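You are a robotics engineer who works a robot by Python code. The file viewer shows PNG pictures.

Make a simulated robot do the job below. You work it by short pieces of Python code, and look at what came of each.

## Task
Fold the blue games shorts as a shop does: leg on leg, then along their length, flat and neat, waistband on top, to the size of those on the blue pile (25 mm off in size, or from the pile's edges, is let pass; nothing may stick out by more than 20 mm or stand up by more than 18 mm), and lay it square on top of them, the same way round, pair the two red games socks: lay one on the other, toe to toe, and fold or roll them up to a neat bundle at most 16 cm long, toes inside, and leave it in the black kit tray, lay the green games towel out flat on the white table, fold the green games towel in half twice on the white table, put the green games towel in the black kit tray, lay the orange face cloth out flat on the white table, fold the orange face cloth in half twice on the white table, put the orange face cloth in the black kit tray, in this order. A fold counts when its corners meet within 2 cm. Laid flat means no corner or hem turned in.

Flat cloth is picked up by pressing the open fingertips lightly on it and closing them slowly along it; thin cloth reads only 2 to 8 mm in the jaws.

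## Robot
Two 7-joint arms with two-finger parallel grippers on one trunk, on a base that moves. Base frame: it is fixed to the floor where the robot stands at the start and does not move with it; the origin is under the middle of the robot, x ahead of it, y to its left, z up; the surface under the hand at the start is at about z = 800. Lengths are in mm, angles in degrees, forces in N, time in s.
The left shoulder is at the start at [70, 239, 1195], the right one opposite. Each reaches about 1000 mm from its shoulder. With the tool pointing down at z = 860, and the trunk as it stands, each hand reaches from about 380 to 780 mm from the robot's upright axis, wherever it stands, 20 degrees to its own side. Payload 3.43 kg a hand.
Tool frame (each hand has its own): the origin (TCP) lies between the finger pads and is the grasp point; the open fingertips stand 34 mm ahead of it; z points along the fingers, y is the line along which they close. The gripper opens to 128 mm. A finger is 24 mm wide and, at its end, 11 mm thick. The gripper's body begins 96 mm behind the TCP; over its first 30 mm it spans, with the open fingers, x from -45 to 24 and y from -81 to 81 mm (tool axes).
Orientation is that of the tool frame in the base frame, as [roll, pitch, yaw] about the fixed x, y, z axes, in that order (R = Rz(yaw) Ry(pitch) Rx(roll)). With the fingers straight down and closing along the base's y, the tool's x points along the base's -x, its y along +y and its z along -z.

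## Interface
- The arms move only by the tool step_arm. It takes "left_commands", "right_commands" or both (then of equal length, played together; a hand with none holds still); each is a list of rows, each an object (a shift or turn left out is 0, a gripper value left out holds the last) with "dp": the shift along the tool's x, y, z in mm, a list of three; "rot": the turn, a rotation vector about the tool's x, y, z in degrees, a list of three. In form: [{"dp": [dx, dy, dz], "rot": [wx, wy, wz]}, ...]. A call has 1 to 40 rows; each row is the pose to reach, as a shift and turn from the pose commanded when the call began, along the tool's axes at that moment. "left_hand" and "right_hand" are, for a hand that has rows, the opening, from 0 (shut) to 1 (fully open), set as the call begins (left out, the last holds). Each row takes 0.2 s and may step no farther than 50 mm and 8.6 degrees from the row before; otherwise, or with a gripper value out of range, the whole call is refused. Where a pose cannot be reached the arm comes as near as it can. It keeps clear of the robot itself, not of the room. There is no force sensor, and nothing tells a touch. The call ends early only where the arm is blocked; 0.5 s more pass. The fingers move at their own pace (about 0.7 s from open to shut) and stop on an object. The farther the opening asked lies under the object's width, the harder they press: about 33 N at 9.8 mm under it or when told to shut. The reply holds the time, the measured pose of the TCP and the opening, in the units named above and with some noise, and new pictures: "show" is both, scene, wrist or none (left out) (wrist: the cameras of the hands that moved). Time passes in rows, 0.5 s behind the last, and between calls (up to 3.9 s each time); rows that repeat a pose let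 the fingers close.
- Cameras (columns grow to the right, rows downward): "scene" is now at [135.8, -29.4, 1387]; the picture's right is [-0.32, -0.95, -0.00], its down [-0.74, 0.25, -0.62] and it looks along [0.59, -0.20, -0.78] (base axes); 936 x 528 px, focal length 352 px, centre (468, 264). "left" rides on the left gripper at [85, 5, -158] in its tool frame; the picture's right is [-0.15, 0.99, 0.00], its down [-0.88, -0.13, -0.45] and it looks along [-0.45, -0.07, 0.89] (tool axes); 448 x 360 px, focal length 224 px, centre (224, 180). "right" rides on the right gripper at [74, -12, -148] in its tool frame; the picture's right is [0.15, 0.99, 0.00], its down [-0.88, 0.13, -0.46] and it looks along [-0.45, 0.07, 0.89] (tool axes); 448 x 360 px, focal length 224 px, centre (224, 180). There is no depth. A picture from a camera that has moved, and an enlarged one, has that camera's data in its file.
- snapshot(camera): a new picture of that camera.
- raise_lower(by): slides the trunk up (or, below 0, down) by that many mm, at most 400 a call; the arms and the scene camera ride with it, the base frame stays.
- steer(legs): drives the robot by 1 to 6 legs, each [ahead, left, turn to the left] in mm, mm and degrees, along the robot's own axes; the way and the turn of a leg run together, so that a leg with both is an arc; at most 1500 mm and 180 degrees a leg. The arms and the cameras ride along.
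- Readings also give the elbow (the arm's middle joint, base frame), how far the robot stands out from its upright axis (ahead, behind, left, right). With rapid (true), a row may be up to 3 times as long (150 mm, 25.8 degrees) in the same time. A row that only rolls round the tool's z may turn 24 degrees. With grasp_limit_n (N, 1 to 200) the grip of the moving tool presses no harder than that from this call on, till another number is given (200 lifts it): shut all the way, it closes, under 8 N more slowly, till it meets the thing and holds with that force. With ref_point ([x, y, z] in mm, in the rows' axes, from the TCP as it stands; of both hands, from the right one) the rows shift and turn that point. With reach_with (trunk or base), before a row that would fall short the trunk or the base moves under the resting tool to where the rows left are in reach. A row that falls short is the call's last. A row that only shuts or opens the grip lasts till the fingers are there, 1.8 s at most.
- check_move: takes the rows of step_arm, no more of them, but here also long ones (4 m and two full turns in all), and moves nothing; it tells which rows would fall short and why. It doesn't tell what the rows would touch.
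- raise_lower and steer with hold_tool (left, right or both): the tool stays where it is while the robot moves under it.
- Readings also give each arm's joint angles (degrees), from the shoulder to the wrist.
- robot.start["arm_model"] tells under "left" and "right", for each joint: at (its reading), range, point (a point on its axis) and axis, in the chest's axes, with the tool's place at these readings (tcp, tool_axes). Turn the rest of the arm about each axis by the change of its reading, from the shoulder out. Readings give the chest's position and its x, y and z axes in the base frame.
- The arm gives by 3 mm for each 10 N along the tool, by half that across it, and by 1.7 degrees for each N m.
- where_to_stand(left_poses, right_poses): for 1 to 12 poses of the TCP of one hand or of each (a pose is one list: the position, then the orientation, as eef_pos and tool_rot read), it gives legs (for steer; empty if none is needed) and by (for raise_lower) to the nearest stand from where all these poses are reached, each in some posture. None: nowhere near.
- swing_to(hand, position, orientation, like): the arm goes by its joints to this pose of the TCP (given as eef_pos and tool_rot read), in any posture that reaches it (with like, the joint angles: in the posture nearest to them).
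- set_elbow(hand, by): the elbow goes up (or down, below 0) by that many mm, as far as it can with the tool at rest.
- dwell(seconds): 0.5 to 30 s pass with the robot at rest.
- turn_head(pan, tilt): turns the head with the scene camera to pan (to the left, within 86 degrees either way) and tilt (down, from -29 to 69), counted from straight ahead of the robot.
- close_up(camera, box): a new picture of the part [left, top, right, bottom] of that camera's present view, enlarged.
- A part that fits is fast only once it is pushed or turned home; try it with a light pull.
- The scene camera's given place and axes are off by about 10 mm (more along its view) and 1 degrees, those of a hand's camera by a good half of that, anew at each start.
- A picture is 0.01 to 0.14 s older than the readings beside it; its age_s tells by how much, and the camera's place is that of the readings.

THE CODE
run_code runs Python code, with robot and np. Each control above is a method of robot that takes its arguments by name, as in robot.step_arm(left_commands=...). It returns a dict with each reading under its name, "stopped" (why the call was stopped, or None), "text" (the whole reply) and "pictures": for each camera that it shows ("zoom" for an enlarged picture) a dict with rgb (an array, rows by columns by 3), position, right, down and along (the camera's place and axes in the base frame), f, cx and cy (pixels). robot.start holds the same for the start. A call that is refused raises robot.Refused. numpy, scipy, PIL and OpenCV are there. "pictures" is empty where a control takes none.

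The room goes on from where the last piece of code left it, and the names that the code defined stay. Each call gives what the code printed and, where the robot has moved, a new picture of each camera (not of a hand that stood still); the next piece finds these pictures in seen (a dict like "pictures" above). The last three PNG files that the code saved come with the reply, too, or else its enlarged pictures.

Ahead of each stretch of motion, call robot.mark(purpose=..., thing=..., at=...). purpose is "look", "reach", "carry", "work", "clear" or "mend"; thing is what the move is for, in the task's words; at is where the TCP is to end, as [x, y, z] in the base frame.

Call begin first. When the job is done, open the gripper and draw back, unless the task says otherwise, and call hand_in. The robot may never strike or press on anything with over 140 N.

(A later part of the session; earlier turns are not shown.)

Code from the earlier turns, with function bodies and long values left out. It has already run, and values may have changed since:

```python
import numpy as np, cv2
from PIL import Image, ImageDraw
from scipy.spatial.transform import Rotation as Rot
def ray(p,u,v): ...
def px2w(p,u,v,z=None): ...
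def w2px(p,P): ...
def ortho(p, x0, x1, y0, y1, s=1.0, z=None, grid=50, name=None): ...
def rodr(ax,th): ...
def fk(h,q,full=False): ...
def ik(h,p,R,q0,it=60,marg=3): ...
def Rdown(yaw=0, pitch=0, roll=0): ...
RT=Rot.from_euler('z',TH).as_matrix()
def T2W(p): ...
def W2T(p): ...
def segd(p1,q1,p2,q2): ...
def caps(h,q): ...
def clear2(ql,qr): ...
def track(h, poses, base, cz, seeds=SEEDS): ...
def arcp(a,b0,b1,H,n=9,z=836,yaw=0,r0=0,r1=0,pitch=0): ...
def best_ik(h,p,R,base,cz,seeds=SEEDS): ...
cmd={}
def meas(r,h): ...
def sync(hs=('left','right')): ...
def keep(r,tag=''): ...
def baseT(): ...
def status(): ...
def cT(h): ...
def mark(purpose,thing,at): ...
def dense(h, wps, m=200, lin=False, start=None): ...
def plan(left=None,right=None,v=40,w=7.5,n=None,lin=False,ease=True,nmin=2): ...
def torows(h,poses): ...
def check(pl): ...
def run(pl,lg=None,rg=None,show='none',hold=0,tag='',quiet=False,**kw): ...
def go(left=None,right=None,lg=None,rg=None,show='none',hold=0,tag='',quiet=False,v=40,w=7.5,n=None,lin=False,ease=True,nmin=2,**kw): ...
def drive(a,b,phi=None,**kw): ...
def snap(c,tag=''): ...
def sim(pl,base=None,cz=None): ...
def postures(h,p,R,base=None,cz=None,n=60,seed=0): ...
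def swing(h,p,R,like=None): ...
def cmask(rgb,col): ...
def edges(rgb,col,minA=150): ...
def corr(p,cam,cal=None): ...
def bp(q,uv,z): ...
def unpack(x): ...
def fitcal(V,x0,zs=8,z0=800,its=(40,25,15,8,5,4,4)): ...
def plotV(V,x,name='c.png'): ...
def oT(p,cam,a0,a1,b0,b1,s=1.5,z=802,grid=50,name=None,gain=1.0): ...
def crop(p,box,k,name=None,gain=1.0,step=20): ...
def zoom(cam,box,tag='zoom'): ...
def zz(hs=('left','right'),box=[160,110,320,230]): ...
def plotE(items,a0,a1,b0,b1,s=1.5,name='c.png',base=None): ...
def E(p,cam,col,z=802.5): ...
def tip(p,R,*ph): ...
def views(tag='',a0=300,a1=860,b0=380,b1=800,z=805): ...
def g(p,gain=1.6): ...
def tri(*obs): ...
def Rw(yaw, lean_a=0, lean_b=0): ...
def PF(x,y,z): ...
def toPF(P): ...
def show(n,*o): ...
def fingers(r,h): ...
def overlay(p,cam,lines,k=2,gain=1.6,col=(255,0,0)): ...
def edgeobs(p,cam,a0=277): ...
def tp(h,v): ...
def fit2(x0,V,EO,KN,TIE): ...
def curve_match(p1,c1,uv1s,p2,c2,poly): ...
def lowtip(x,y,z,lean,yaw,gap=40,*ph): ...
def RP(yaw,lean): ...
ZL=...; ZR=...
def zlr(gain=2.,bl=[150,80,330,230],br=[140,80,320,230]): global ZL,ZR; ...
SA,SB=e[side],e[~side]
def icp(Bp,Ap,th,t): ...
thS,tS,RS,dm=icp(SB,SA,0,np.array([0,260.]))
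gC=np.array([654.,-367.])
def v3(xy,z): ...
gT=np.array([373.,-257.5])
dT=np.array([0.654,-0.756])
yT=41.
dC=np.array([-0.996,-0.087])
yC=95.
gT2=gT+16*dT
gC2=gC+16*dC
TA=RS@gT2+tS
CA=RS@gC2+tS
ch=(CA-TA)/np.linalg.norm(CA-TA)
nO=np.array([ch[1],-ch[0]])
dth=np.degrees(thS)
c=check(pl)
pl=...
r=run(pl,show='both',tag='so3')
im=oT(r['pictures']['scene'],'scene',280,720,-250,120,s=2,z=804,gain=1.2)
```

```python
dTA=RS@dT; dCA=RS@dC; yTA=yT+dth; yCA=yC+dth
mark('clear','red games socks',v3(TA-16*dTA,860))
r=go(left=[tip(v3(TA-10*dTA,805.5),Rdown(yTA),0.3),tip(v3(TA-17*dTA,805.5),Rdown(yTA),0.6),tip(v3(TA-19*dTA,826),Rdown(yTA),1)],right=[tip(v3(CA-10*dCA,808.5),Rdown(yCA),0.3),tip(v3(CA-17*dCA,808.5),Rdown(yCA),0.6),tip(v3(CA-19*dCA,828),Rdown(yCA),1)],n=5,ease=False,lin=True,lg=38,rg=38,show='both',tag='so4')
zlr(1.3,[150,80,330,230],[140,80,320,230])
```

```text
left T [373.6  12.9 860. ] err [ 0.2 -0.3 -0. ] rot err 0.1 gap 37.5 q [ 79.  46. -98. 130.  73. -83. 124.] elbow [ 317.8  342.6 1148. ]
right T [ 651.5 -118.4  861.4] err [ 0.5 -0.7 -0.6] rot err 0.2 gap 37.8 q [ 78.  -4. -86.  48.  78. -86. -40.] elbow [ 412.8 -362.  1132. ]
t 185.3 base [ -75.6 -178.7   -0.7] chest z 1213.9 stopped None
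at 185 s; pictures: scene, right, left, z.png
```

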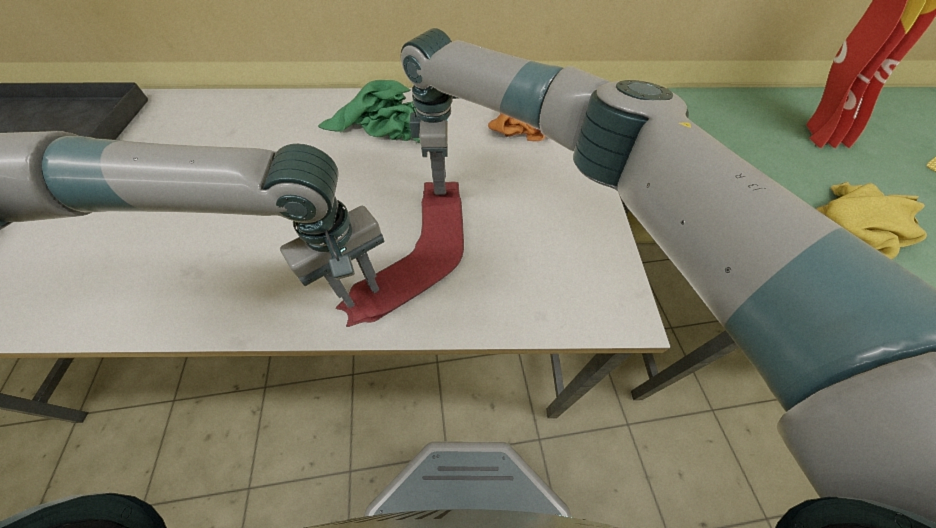

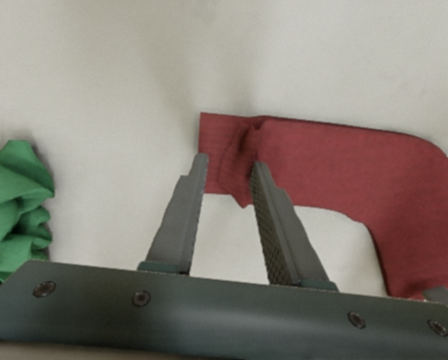

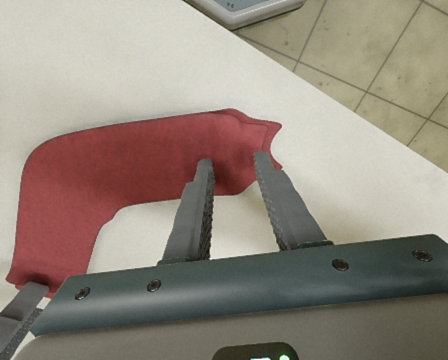

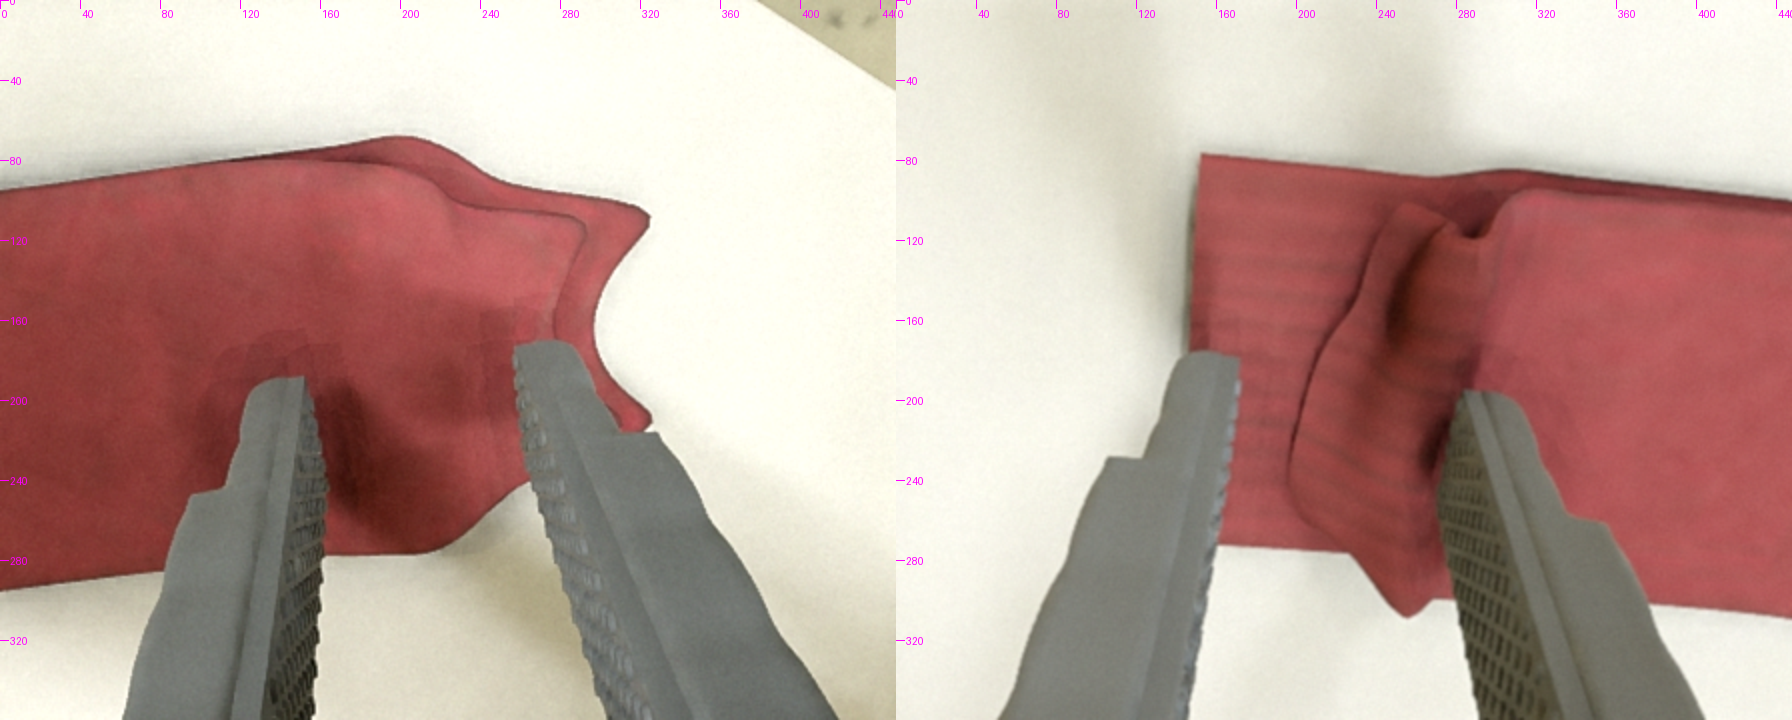

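```python
H=np.array([479.,-128.]); dF=-dTA; dL=np.array([0.998,0.058]); yL=90+np.degrees(np.arctan2(dL[1],dL[0])); yF=yTA
def Rl(yaw,d,lean):
    # fingertips swung toward the horizontal direction d by lean degrees
    ax=np.cross([0,0,-1.],np.r_[d,0]); ax/=np.linalg.norm(ax)
    return Rot.from_rotvec(ax*np.radians(lean)).as_matrix()@Rdown(yaw)
print(Rl(0,[1,0],20)[:,2])
mark('work','red games socks',v3(H+158*dL,838))
r=go(left=[tip(v3(H+195*dF,818),Rl(yF,dF,-3),0.6),tip(v3(H+196*dF,800),Rl(yF,dF,-3),1)],right=[tip(v3(H+158*dL,826),Rdown(yL),0.5),tip(v3(H+158*dL,803.5),Rdown(yL),1)],n=4,ease=False,lg=60,rg=24,grasp_limit_n=40)
r=go(right=[tip(v3(H+171*dL,803.5),Rdown(yL),0.25),tip(v3(H+172*dL,804),Rdown(yL),0.5),tip(v3(H+178*dL,824),Rdown(yL),0.75),tip(v3(H+191*dL,822),Rl(yL,dL,-4),1)],n=4,ease=False,lin=True,rg=52,show='both',tag='so5')
zlr(1.3,[150,80,330,230],[140,80,320,230])
```

```text
[ 0.3  0.  -0.9]
left T [360.7  29.5 835.9] err [ 0.5 -0.6  1.9] rot err 0.3 gap 59.7 q [ 75.  50. -99. 133.  67. -79. 123.] elbow [ 290.6  366.6 1132. ]
right T [ 636.8 -119.8  839.4] err [ 0.1 -1.   1.9] rot err 0.2 gap 23.8 q [ 77.  -2. -88.  52.  78. -84. -39.] elbow [ 411.8 -374.5 1120. ]
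t 186.5 base [ -75.5 -178.6   -0.7] chest z 1213.8 stopped None
left T [361.   29.4 835.8] err [ 0.8 -0.7  1.8] rot err 0.3 gap 59.4 q [ 75.  50. -99. 133.  67. -79. 123.] elbow [ 290.6  366.6 1132. ]
right T [ 672.1 -117.5  855.5] err [ 0.1 -0.7 -0.4] rot err 0.3 gap 51.8 q [ 79. -12. -85.  25.  81. -87. -56.] elbow [ 399.9 -296.5 1138.9]
t 189.0 base [ -75.6 -178.7   -0.7] chest z 1213.5 stopped None
at 189 s; pictures: scene, right, left, z.png
```

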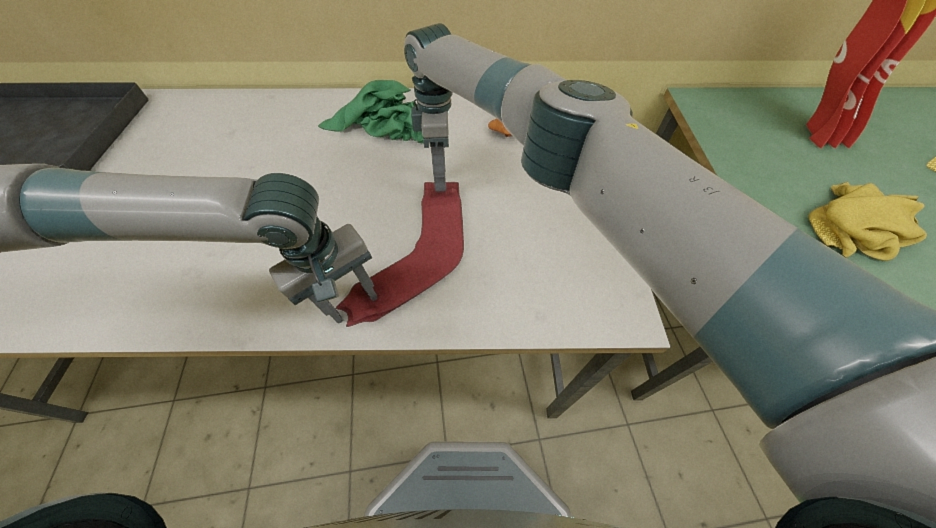

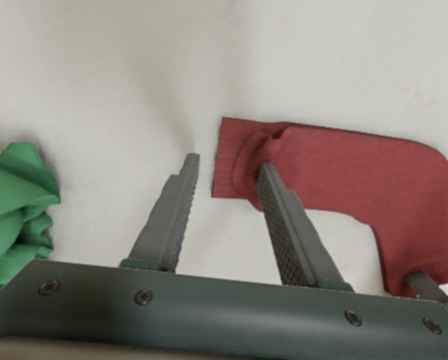

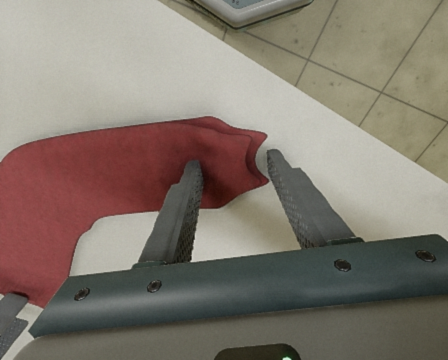

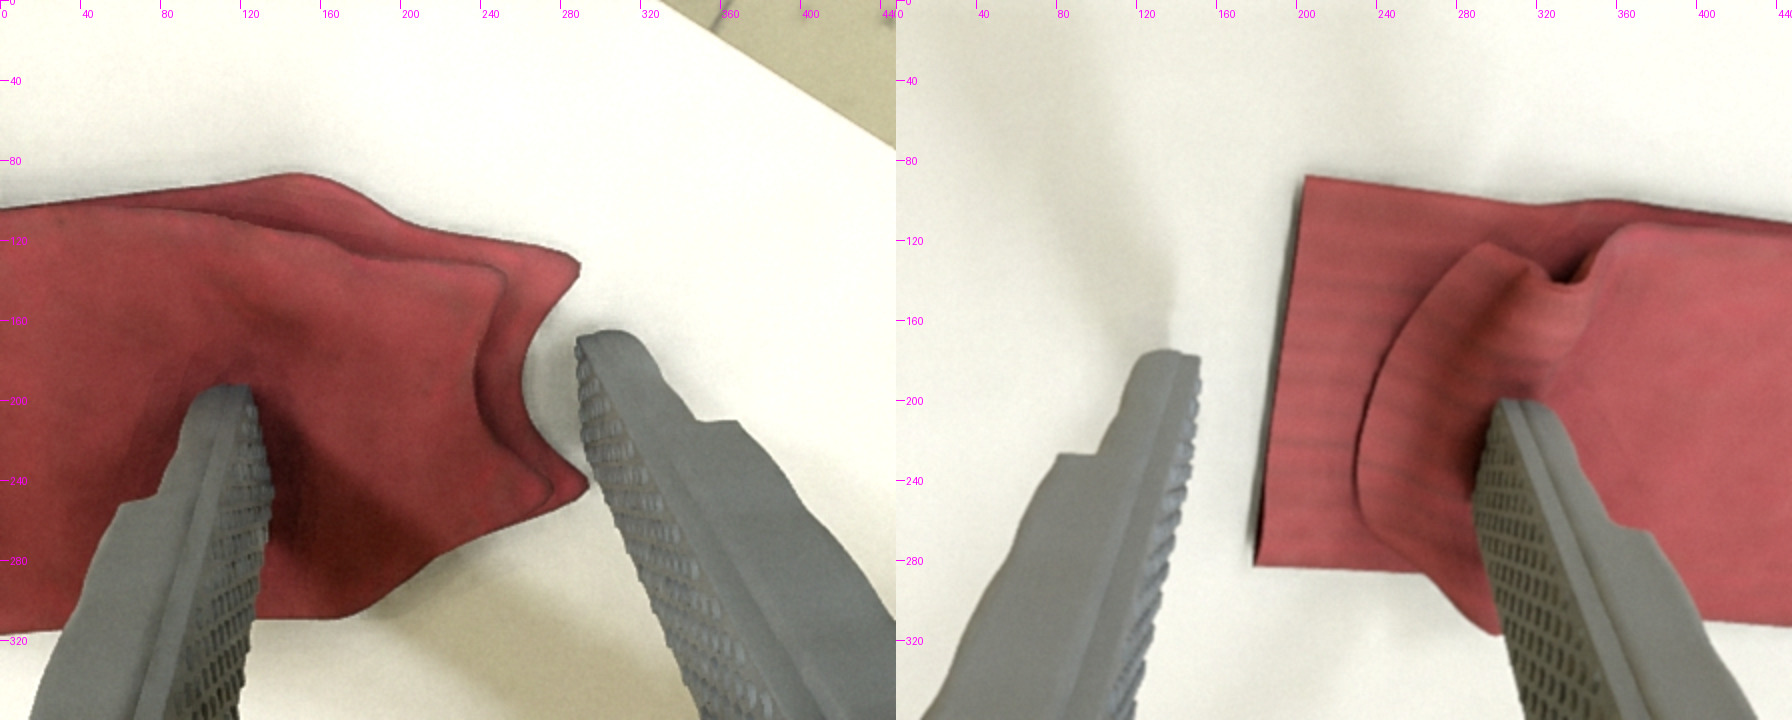

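```python
import inspect
status()
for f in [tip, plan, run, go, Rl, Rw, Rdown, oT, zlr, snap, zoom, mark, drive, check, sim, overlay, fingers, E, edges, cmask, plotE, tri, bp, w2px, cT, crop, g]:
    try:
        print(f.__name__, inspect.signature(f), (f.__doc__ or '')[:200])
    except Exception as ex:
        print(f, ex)
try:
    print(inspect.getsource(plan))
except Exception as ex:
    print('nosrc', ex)
S=snap('scene')
zlr(1.5,[0,0,448,360],[0,0,448,360])
oT(S,'scene',280,1080,-550,500,1.2,800,1.5,'o.png')
```

```text
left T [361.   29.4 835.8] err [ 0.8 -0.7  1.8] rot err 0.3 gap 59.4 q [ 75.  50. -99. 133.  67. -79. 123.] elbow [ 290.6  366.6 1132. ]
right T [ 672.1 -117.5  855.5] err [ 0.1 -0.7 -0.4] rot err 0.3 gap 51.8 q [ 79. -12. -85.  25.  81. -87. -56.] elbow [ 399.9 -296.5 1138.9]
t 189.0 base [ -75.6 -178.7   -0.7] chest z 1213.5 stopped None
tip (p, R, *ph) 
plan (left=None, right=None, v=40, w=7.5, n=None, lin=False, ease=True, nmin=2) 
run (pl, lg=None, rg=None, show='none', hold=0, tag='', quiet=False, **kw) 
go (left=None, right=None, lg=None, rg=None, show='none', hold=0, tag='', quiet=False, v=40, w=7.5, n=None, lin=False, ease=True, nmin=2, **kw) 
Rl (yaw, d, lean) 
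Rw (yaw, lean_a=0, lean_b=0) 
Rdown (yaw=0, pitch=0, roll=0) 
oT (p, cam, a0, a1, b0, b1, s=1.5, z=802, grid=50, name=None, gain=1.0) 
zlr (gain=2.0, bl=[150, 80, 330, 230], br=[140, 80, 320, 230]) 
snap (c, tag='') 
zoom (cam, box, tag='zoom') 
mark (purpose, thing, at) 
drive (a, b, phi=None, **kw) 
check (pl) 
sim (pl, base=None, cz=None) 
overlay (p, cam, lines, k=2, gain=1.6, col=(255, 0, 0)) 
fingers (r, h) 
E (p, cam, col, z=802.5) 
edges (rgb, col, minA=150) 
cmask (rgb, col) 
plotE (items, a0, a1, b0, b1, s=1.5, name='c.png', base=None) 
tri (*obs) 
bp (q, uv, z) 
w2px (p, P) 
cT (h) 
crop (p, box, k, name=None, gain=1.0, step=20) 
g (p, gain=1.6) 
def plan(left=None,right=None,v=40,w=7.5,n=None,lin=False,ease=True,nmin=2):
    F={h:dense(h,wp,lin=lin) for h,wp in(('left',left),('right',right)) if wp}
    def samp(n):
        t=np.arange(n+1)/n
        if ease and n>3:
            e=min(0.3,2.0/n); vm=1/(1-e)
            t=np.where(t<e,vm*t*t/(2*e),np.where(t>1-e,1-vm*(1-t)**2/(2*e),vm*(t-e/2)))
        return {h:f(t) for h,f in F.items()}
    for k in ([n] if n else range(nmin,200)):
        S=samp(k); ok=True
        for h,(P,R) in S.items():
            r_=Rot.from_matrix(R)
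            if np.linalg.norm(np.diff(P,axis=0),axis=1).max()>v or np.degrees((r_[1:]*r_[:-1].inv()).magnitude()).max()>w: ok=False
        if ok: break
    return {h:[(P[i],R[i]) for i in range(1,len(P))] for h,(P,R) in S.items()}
at 189 s; pictures: z.png, o.png
```

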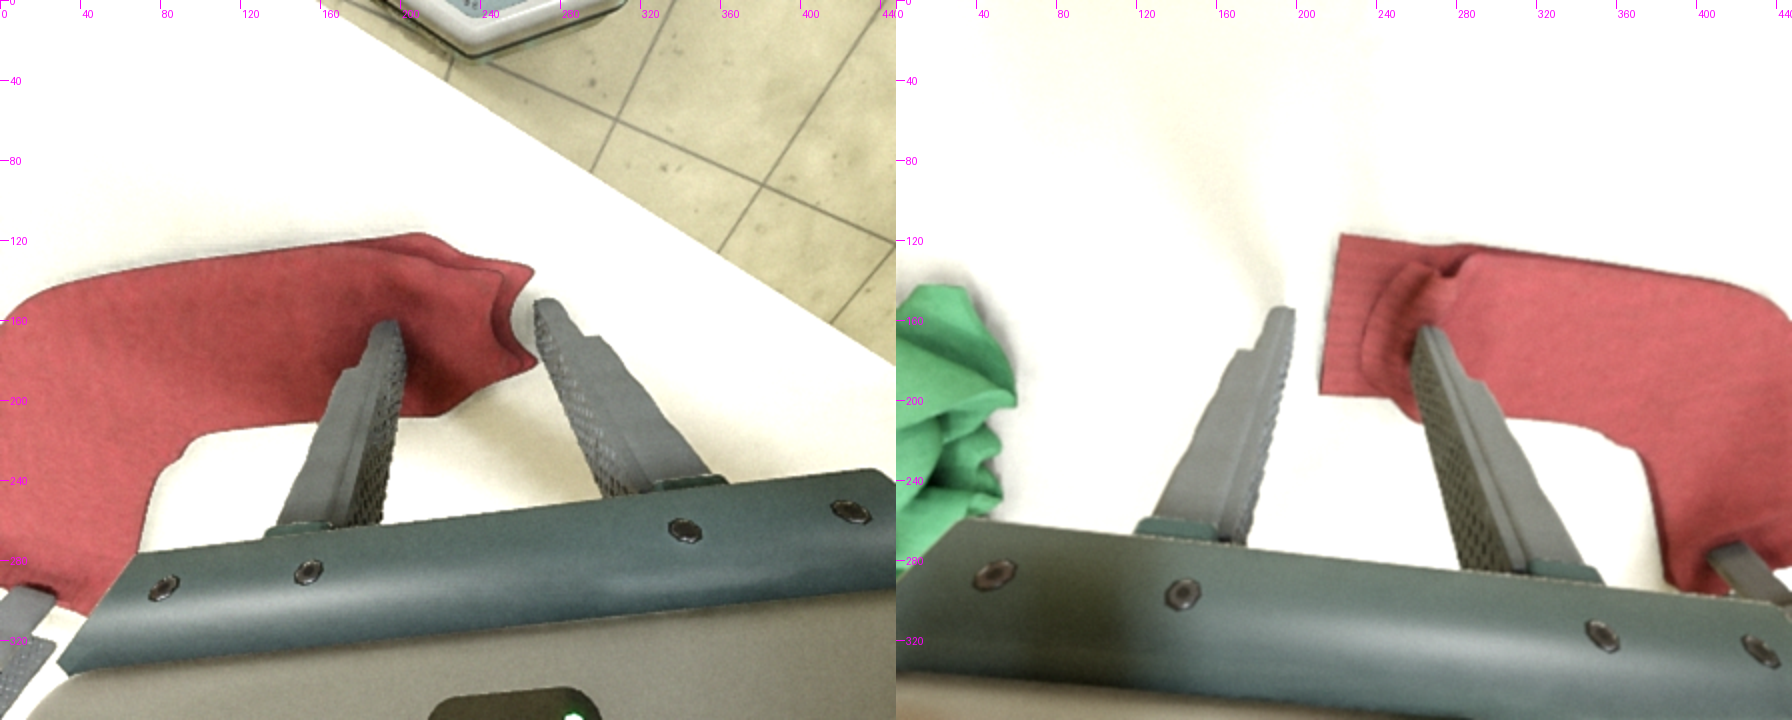

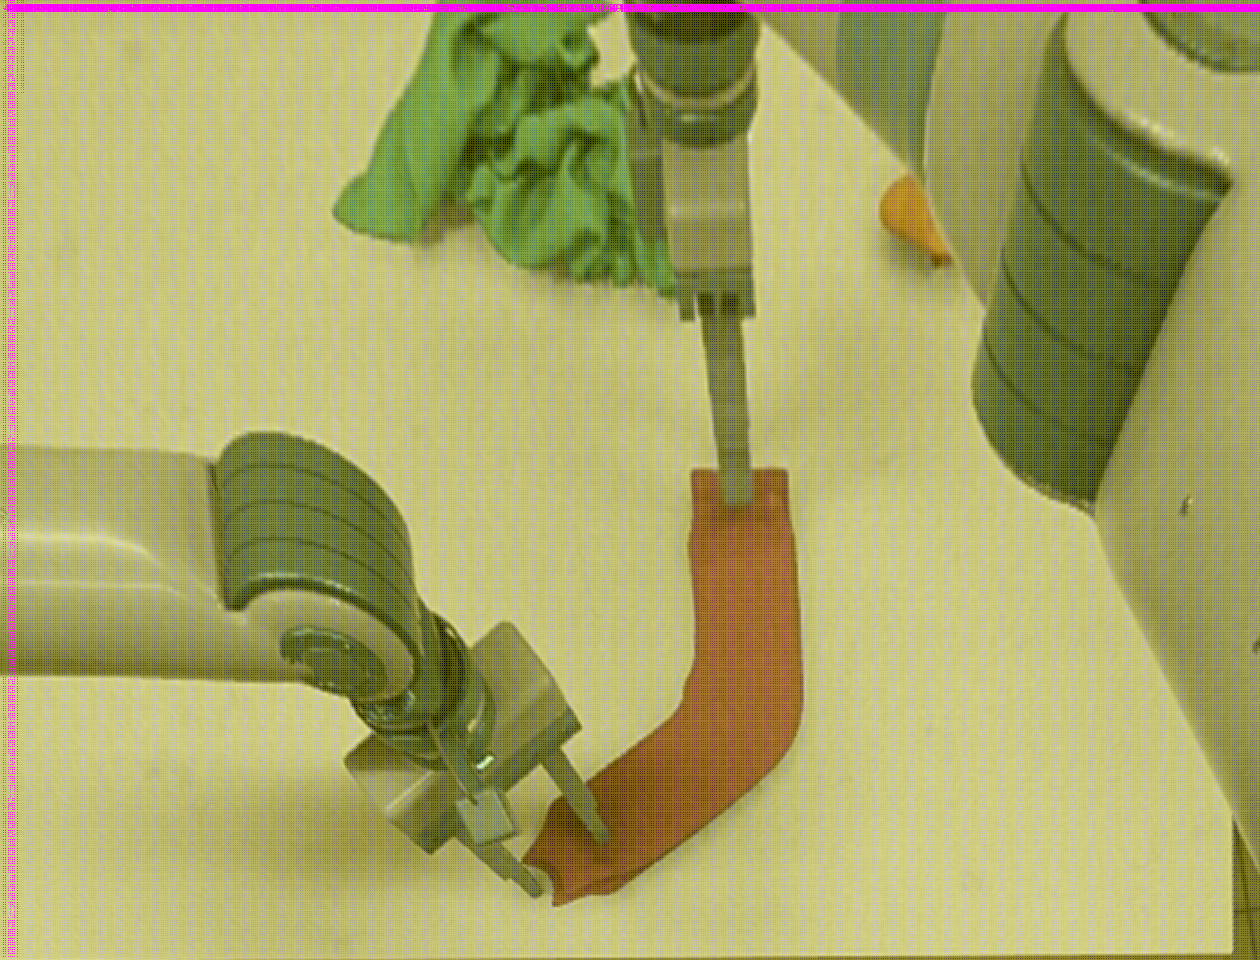

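```python
RF=Rl(yF,dF,-3); RL_=Rl(yL,dL,-4)
pR=v3(H+187*dL,801)
mark('reach','red games socks (cuffs)',tip(pR,RL_)[0])
r=go(right=[tip(v3(H+187.5*dL,810),RL_),tip(pR,RL_)],n=4)
zlr(1.5)
```

```text
left T [360.8  29.4 835.9] err [ 0.7 -0.6  1.9] rot err 0.4 gap 59.4 q [ 75.  50. -99. 132.  67. -79. 123.] elbow [ 290.6  366.6 1132. ]
right T [ 668.4 -117.5  838. ] err [ 0.4 -0.5  3.1] rot err 0.4 gap 51.6 q [ 78. -13. -85.  25.  80. -85. -56.] elbow [ 397.8 -294.2 1129. ]
t 190.2 base [ -75.5 -178.6   -0.7] chest z 1213.7 stopped None
at 190 s; pictures: scene, right, z.png
```

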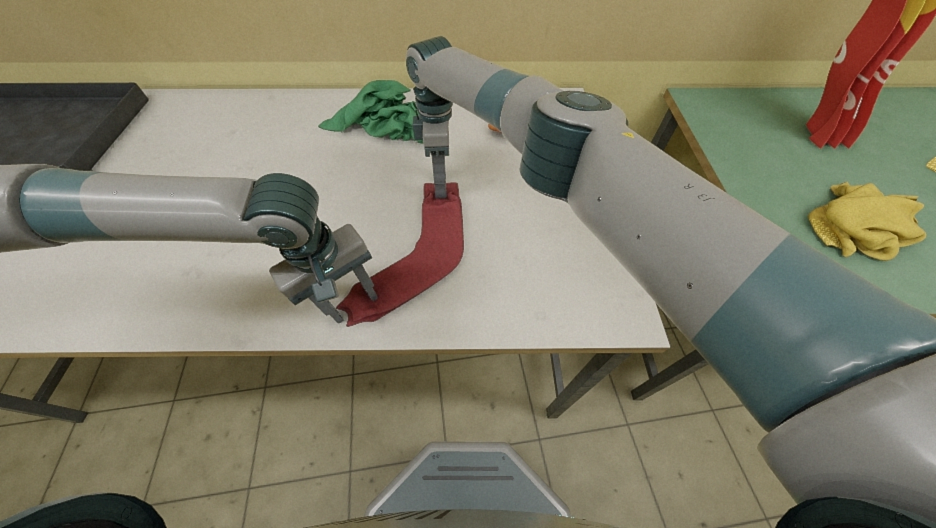

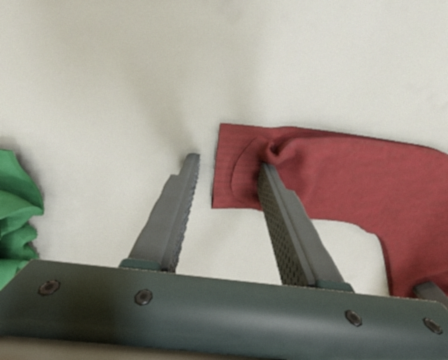

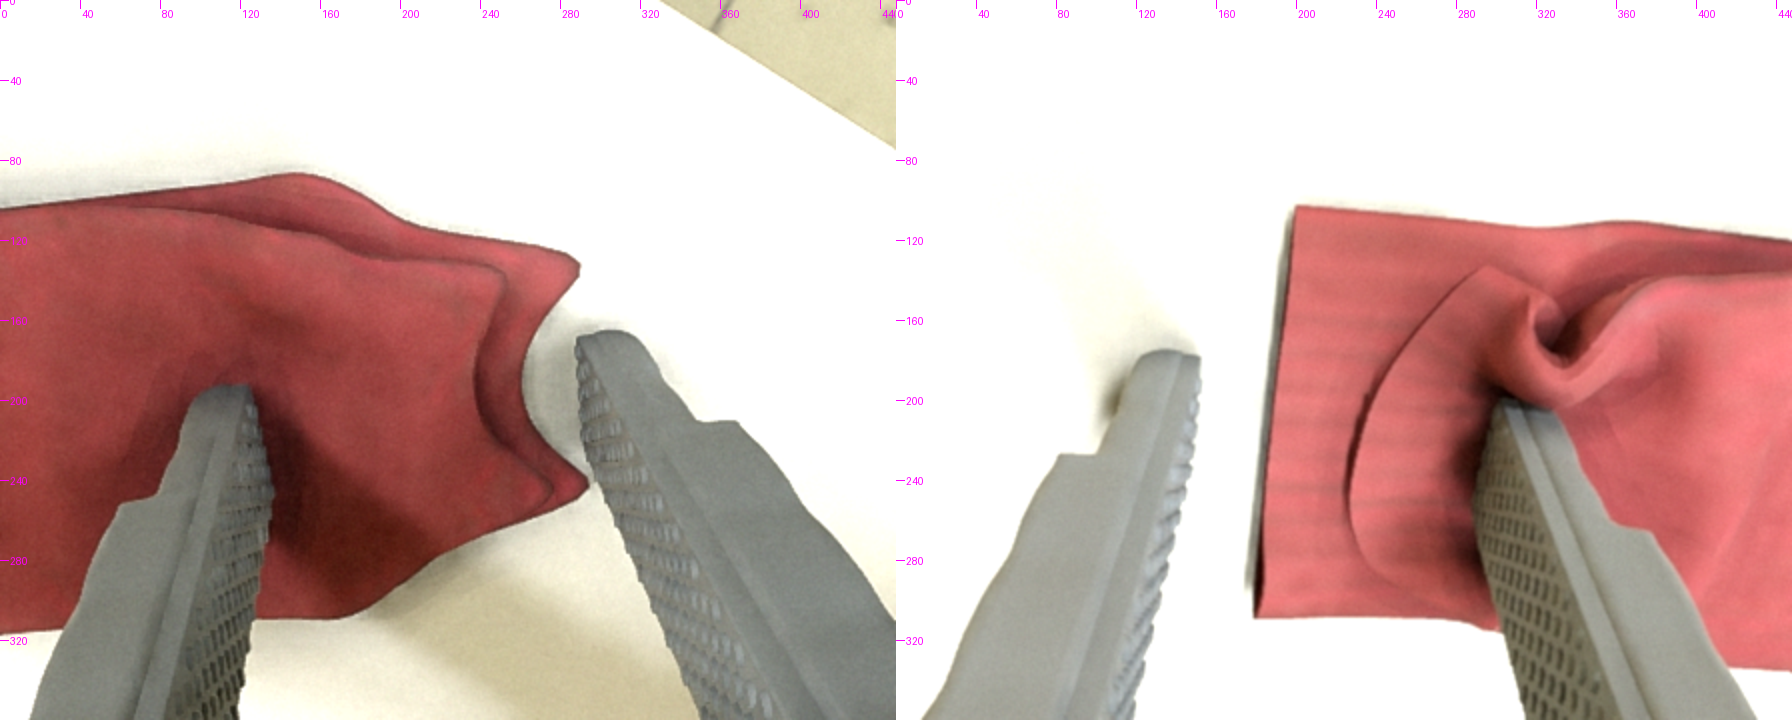

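```python
mark('work','red games socks',tip(v3(H+169*dF,799),RF)[0])
RL2=Rl(yL,dL,-6)
n=15
pl={'left':[],'right':[]}
for i in range(1,n+1):
    sL=min(27,2.0*i+1); sR=min(22,2.0*i+1)
    pl['left'].append(tip(v3(H+(196-sL)*dF,800-1.5*sL/27),RF))
    pl['right'].append(tip(v3(H+(187-sR)*dL,801-1.0*sR/22),Rl(yL,dL,-4-2*min(1,i/2))))
r=run(pl,lg=0,rg=0,grasp_limit_n=7)
zlr(1.5)
```

```text
left T [377.3   6.5 836.7] err [ 0.9 -1.9  4.2] rot err 0.4 gap 7.6 q [ 75.  46. -98. 129.  68. -80. 123.] elbow [ 310.3  344.7 1128. ]
right T [ 645.9 -118.8  838.5] err [-1.3 -0.6  4.7] rot err 0.4 gap 7.8 q [ 77.  -9. -85.  34.  80. -88. -51.] elbow [ 403.4 -321.3 1122. ]
t 193.8 base [ -75.6 -178.7   -0.7] chest z 1213.6 stopped None
at 194 s; pictures: scene, right, left, z.png
```

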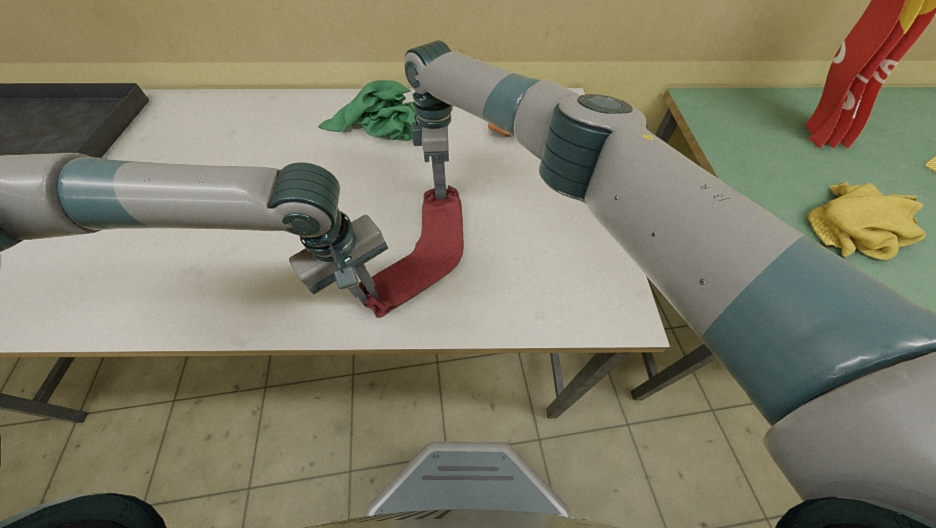

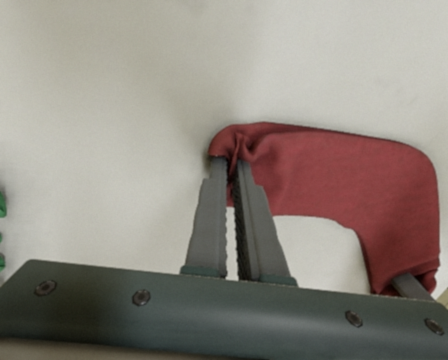

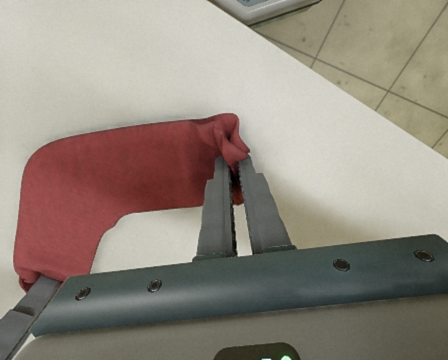

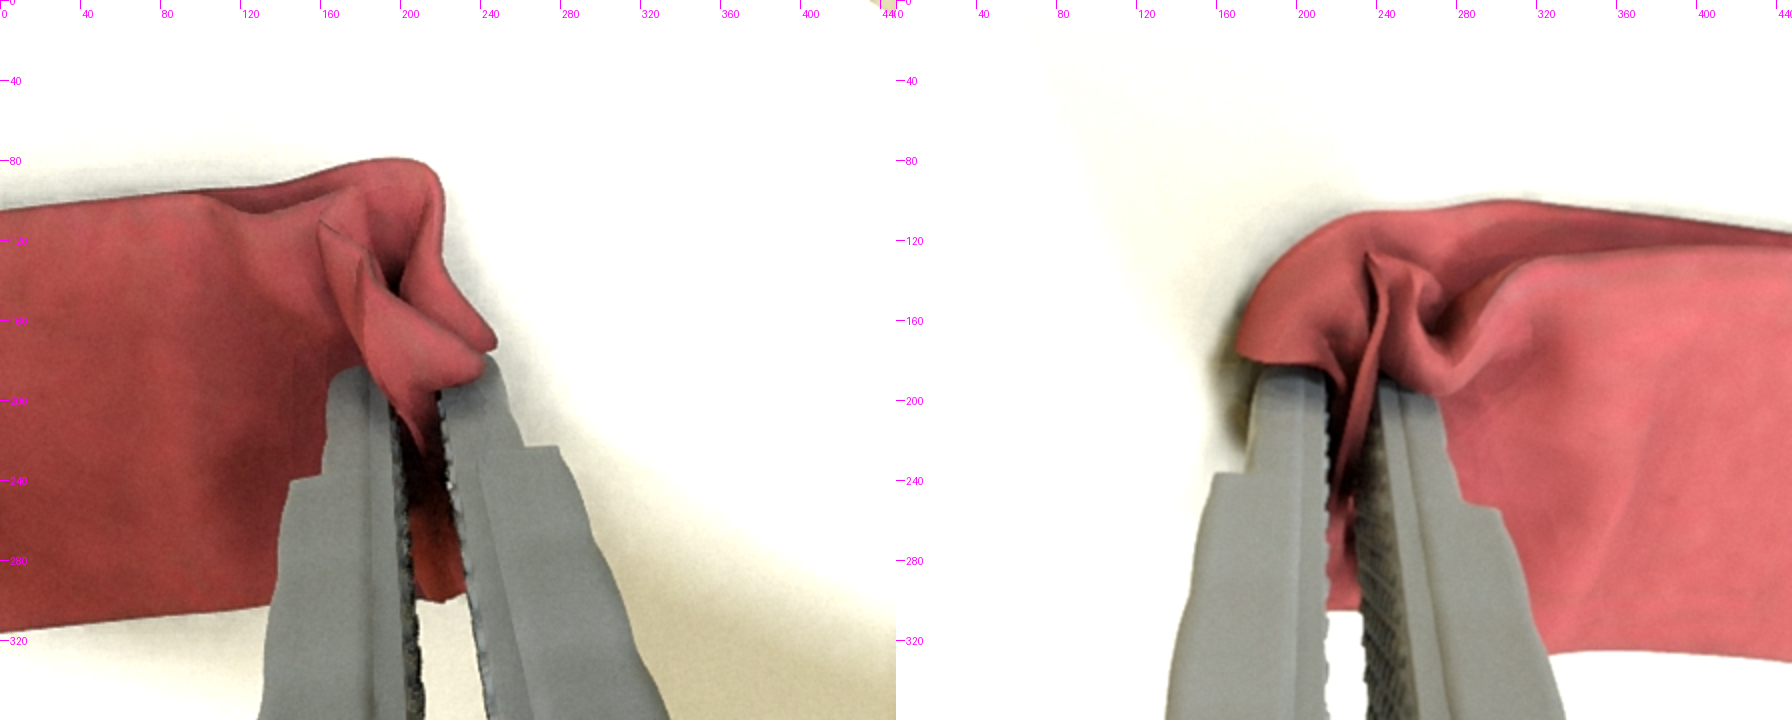

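```python
path=[(163,822,1),(140,847,9),(113,854,18),(90,842,27),(73,817,35)]
pl=plan(left=[tip(v3(H+x*dF,z),Rl(yF,dF,l)) for x,z,l in path],v=24,w=6)
n=len(pl['left']); print(n)
pl['right']=[tip(v3(H+165*dL,801.5),RL2)]*n
sim(pl)
```

```text
10
left ik err 0.4 q end [  80.   11. -103.   83.   95. -107.  112.]
right ik err 0.2 q end [ 77. -13. -84.  25.  80. -87. -56.]
clear [-53.7 225.6]
at 194 s; pictures: none, as the robot has not moved
```

```python
for lean in (10,15,20,25):
    path=[(163,822,-1),(140,847,lean*.2),(113,854,lean*.45),(90,842,lean*.75),(73,817,lean)]
    pl=plan(left=[tip(v3(H+x*dF,z),Rl(yF,dF,l)) for x,z,l in path],v=24,w=6)
    n=len(pl['left']); pl['right']=[tip(v3(H+165*dL,801.5),RL2)]*n
    print(lean,n); sim(pl)
```

```text
10 9
left ik err 0.4 q end [ 80.  26. -98. 106.  83. -90. 119.]
right ik err 0.2 q end [ 77. -13. -84.  25.  80. -87. -56.]
clear [ 16.2 225.1]
15 9
left ik err 0.3 q end [ 80.  23. -99. 102.  86. -93. 118.]
right ik err 0.2 q end [ 77. -13. -84.  25.  80. -87. -56.]
clear [ -5.7 225.1]
20 9
left ik err 0.3 q end [  81.   20. -100.   98.   89.  -97.  117.]
right ik err 0.2 q end [ 77. -13. -84.  25.  80. -87. -56.]
clear [-25.4 225.1]
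25 10
left ik err 0.3 q end [  81.   17. -101.   93.   91. -100.  115.]
right ik err 0.2 q end [ 77. -13. -84.  25.  80. -87. -56.]
clear [-40.7 225.1]
at 194 s; pictures: none, as the robot has not moved
```

```python
for lean in (20,25,30,35):
    path=[(160,823,-3),(138,847,lean*.2),(112,853,lean*.45),(90,841,lean*.75),(72,817,lean)]
    pl=plan(right=[tip(v3(H+x*dL,z),Rl(yL,dL,l)) for x,z,l in path],v=24,w=6)
    n=len(pl['right']); pl['left']=[tip(v3(H+169*dF,800.5),RF)]*n
    print(lean,n); sim(pl)
```

```text
20 9
left ik err 0.2 q end [ 75.  46. -98. 128.  69. -79. 122.]
right ik err 0.2 q end [ 75.   9. -93.  95.  55. -83.  -6.]
clear [ 22.4 224.9]
25 9
left ik err 0.2 q end [ 75.  46. -98. 128.  69. -79. 122.]
right ik err 0.3 q end [ 75.  10. -95.  98.  49. -83.  -2.]
clear [ 21.5 224.9]
30 9
left ik err 0.2 q end [ 75.  46. -98. 128.  69. -79. 122.]
right ik err 0.3 q end [ 75.  10. -97. 101.  43. -84.   3.]
clear [ 21.6 224.9]
35 10
left ik err 0.2 q end [ 75.  46. -98. 128.  69. -79. 122.]
right ik err 0.3 q end [ 74.  10. -99. 104.  37. -85.   6.]
clear [ 20.9 224.9]
at 194 s; pictures: none, as the robot has not moved
```

```python
lean=33
path=[(160,823,-3),(138,847,lean*.2),(112,853,lean*.45),(90,841,lean*.75),(72,818,lean)]
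pl=plan(right=[tip(v3(H+x*dL,z),Rl(yL,dL,l)) for x,z,l in path],v=22,w=6)
n=len(pl['right']); pl['left']=[tip(v3(H+169*dF,800.5),RF)]*n
c_=check(pl)
mark('work','red games socks (fold the cuffs in)',pl['right'][-1][0])
r=run(pl,lg=0,rg=0,grasp_limit_n=20)
zlr(1.5,[0,100,300,340],[120,60,400,285])
```

```text
every row is in reach
left T [377.6   7.  837.1] err [ 1.2 -1.5  2.6] rot err 0.1 gap 5.7 q [ 75.  46. -98. 129.  69. -80. 123.] elbow [ 309.9  345.7 1129. ]
right T [ 532.3 -125.7  846.6] err [-0.  -0.8  0.1] rot err 0.3 gap 4.6 q [  76.   10. -100.  105.   40.  -85.    8.] elbow [ 406.9 -466.4 1103. ]
t 197.5 base [ -75.6 -178.7   -0.7] chest z 1213.6 stopped None
at 197 s; pictures: scene, right, z.png
```

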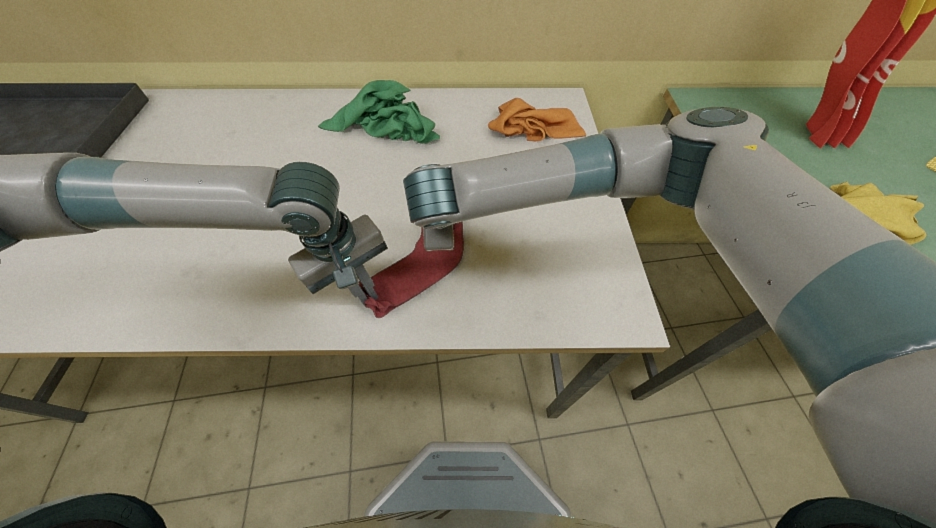

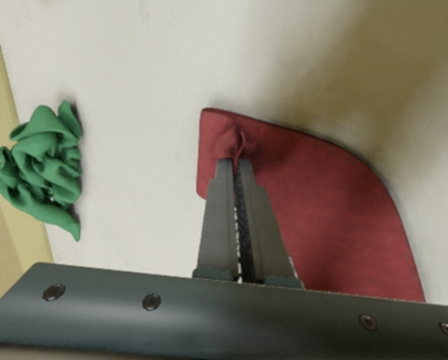

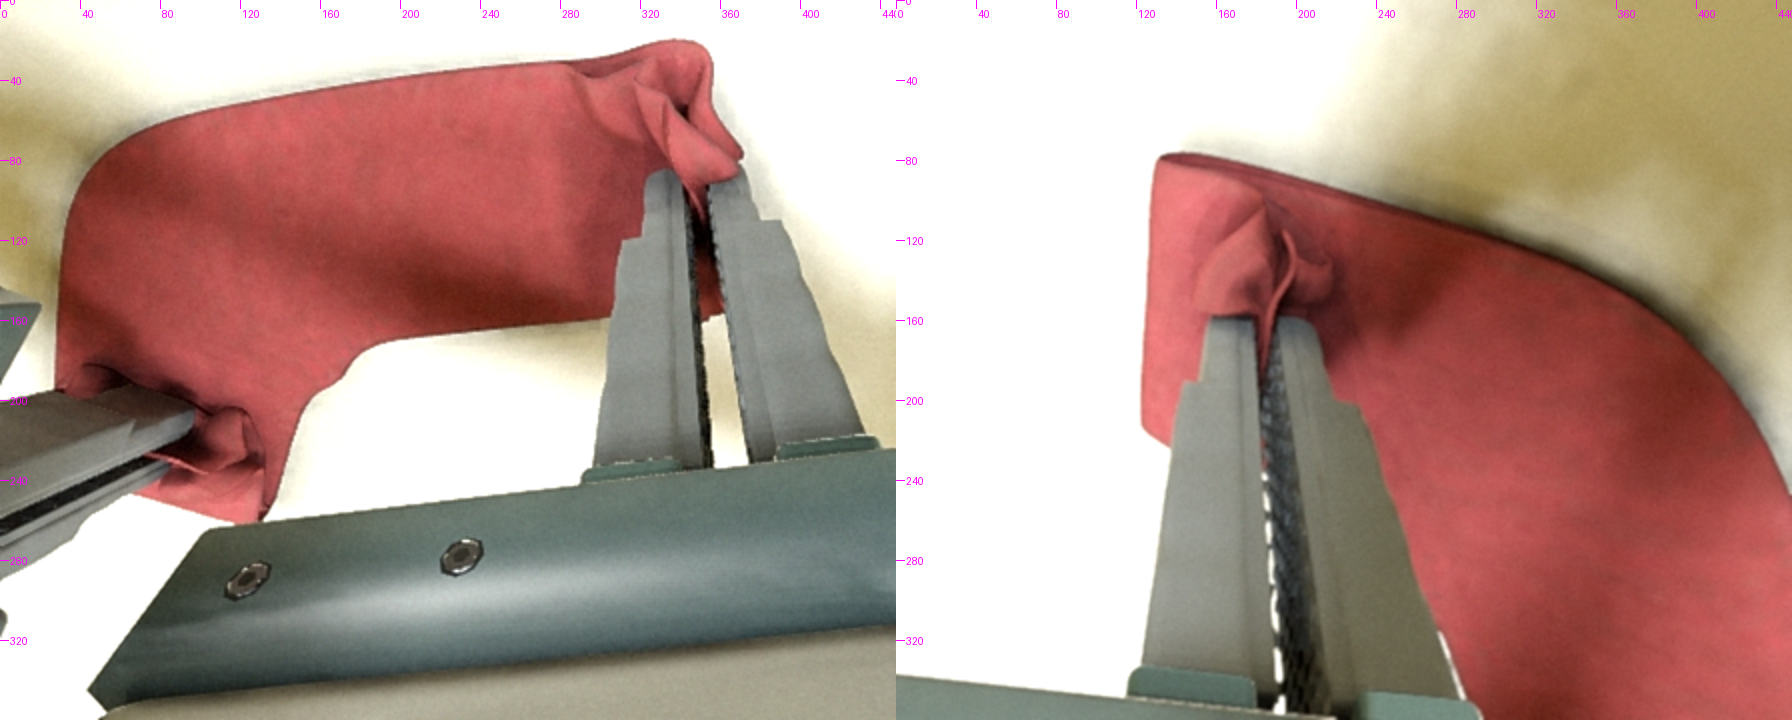

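```python
PR=E(ZR,'right','red',806); PL=E(ZL,'left','red',803)
x=(PR[:,:2]-H)@dL; y=(PR[:,:2]-H)@np.array([-dL[1],dL[0]])
print('fold x',np.percentile(x,[90,99]), 'y range at fold',y[x>100].min(),y[x>100].max())
plotE([(PR,(255,0,0)),(PL,(0,0,255)),([v3(H,0)],(0,0,0))],330,650,-220,80,2.5)
```

```text
fold x [120.7 120.9] y range at fold -44.74273335779615 51.57184052418612
at 197 s; pictures: c.png
```

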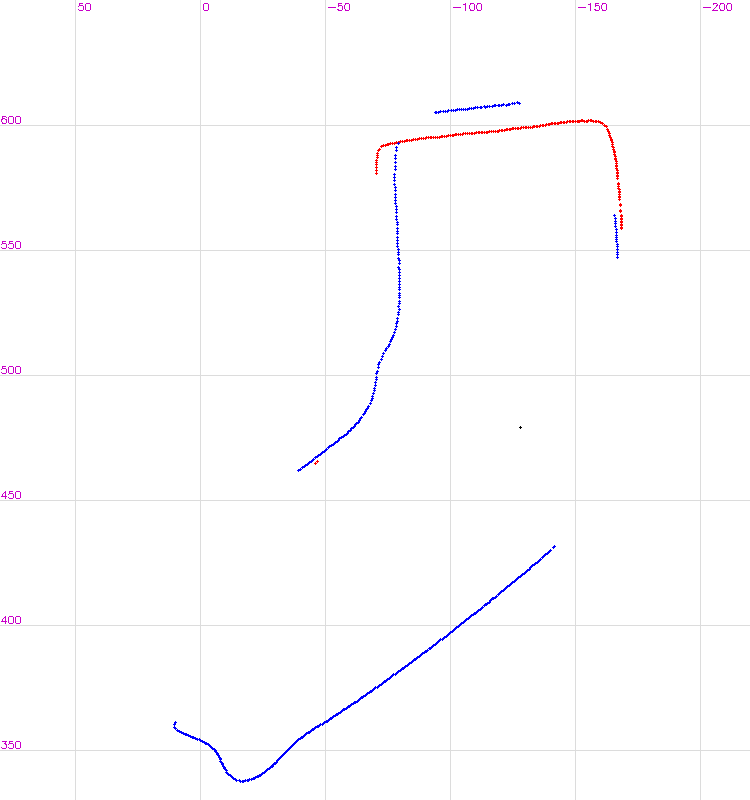

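```python
R33=Rl(yL,dL,33)
pl1=plan(right=[tip(v3(H+54*dL,819),R33)],n=3)
sim(pl1)
sav=dict(cmd); cmd['right']=(T2W(pl1['right'][-1][0]),RT@R33)
wR=[tip(v3(H+54*dL,821),R33,0.16),tip(v3(H+36*dL,848),R33,0.34),tip([505,-185,895],Rl(85,dL,22),0.56),tip([430,-440,940],Rdown(50),1.0)]
pl2=plan(right=wR,v=45,w=8); print(len(pl2['right'])); sim(pl2)
cmd.update(sav)
```

```text
right ik err 0.1 q end [  75.   10. -100.  106.   40.  -85.    8.]
clear [ 18.  216.2]
19
right ik err 0.3 q end [ 80.  52. -78. 121.  87. -97.  17.]
clear [ 14.5 216.2]
at 197 s; pictures: none, as the robot has not moved
```

```python
mark('work','red games socks (fold the cuffs in)',pl1['right'][-1][0])
r=run(pl1,quiet=True)
pl2=plan(right=wR,v=45,w=8); nR=len(pl2['right'])
lean=33
path=[(163,823,0),(138,851,lean*.22),(110,858,lean*.47),(83,845,lean*.76),(57,819,lean)]
plL=plan(left=[tip(v3(H+x*dF,z),Rl(yF,dF,l)) for x,z,l in path],v=24,w=6)['left']
k=10
pl2['left']=[cT('left')]*k+plL
pl2['right']+= [pl2['right'][-1]]*(len(pl2['left'])-nR)
print(nR,len(pl2['left'])); sim(pl2); c_=check(pl2)
```

```text
19 22
left ik err 0.2 q end [  81.   10. -103.   82.   94. -106.  111.]
right ik err 0.3 q end [ 80.  52. -78. 121.  87. -97.  17.]
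clear [ 17.  224.8]
every row is in reach
at 199 s; pictures: scene, right
```

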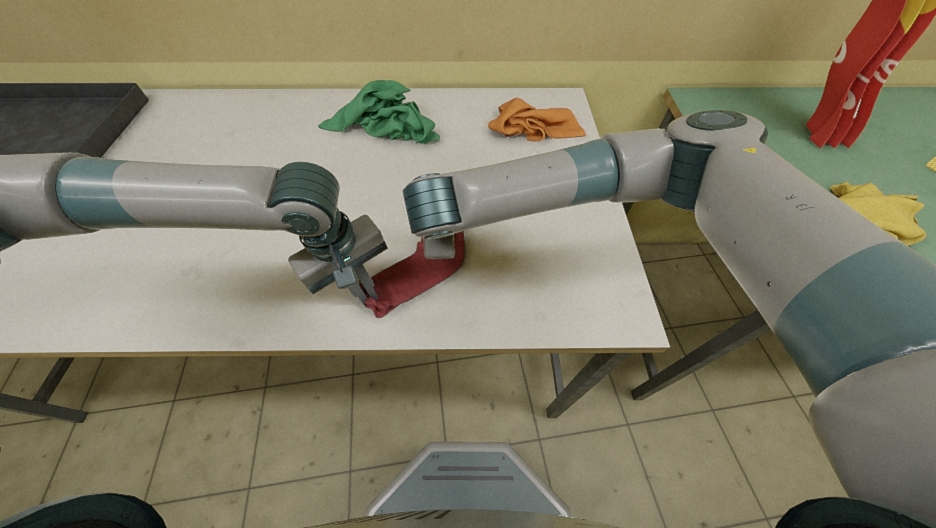

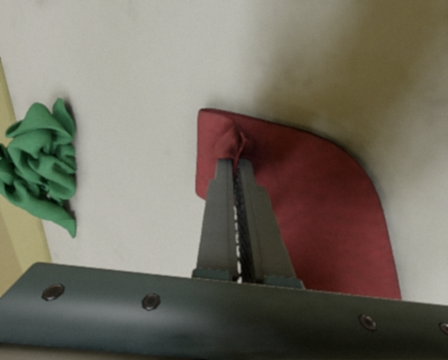

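```python
PR0,PL0=PR,PL
zlr(1.5,[0,100,300,340],[140,60,448,308])
PR=E(ZR,'right','red',804); PL=E(ZL,'left','red',803)
plotE([(PR0,(255,180,180)),(PL0,(180,180,255)),(PR,(255,0,0)),(PL,(0,0,255)),([v3(H,0)],(0,0,0))],330,650,-220,80,2.5)
```

```text
at 199 s; pictures: z.png, c.png
```

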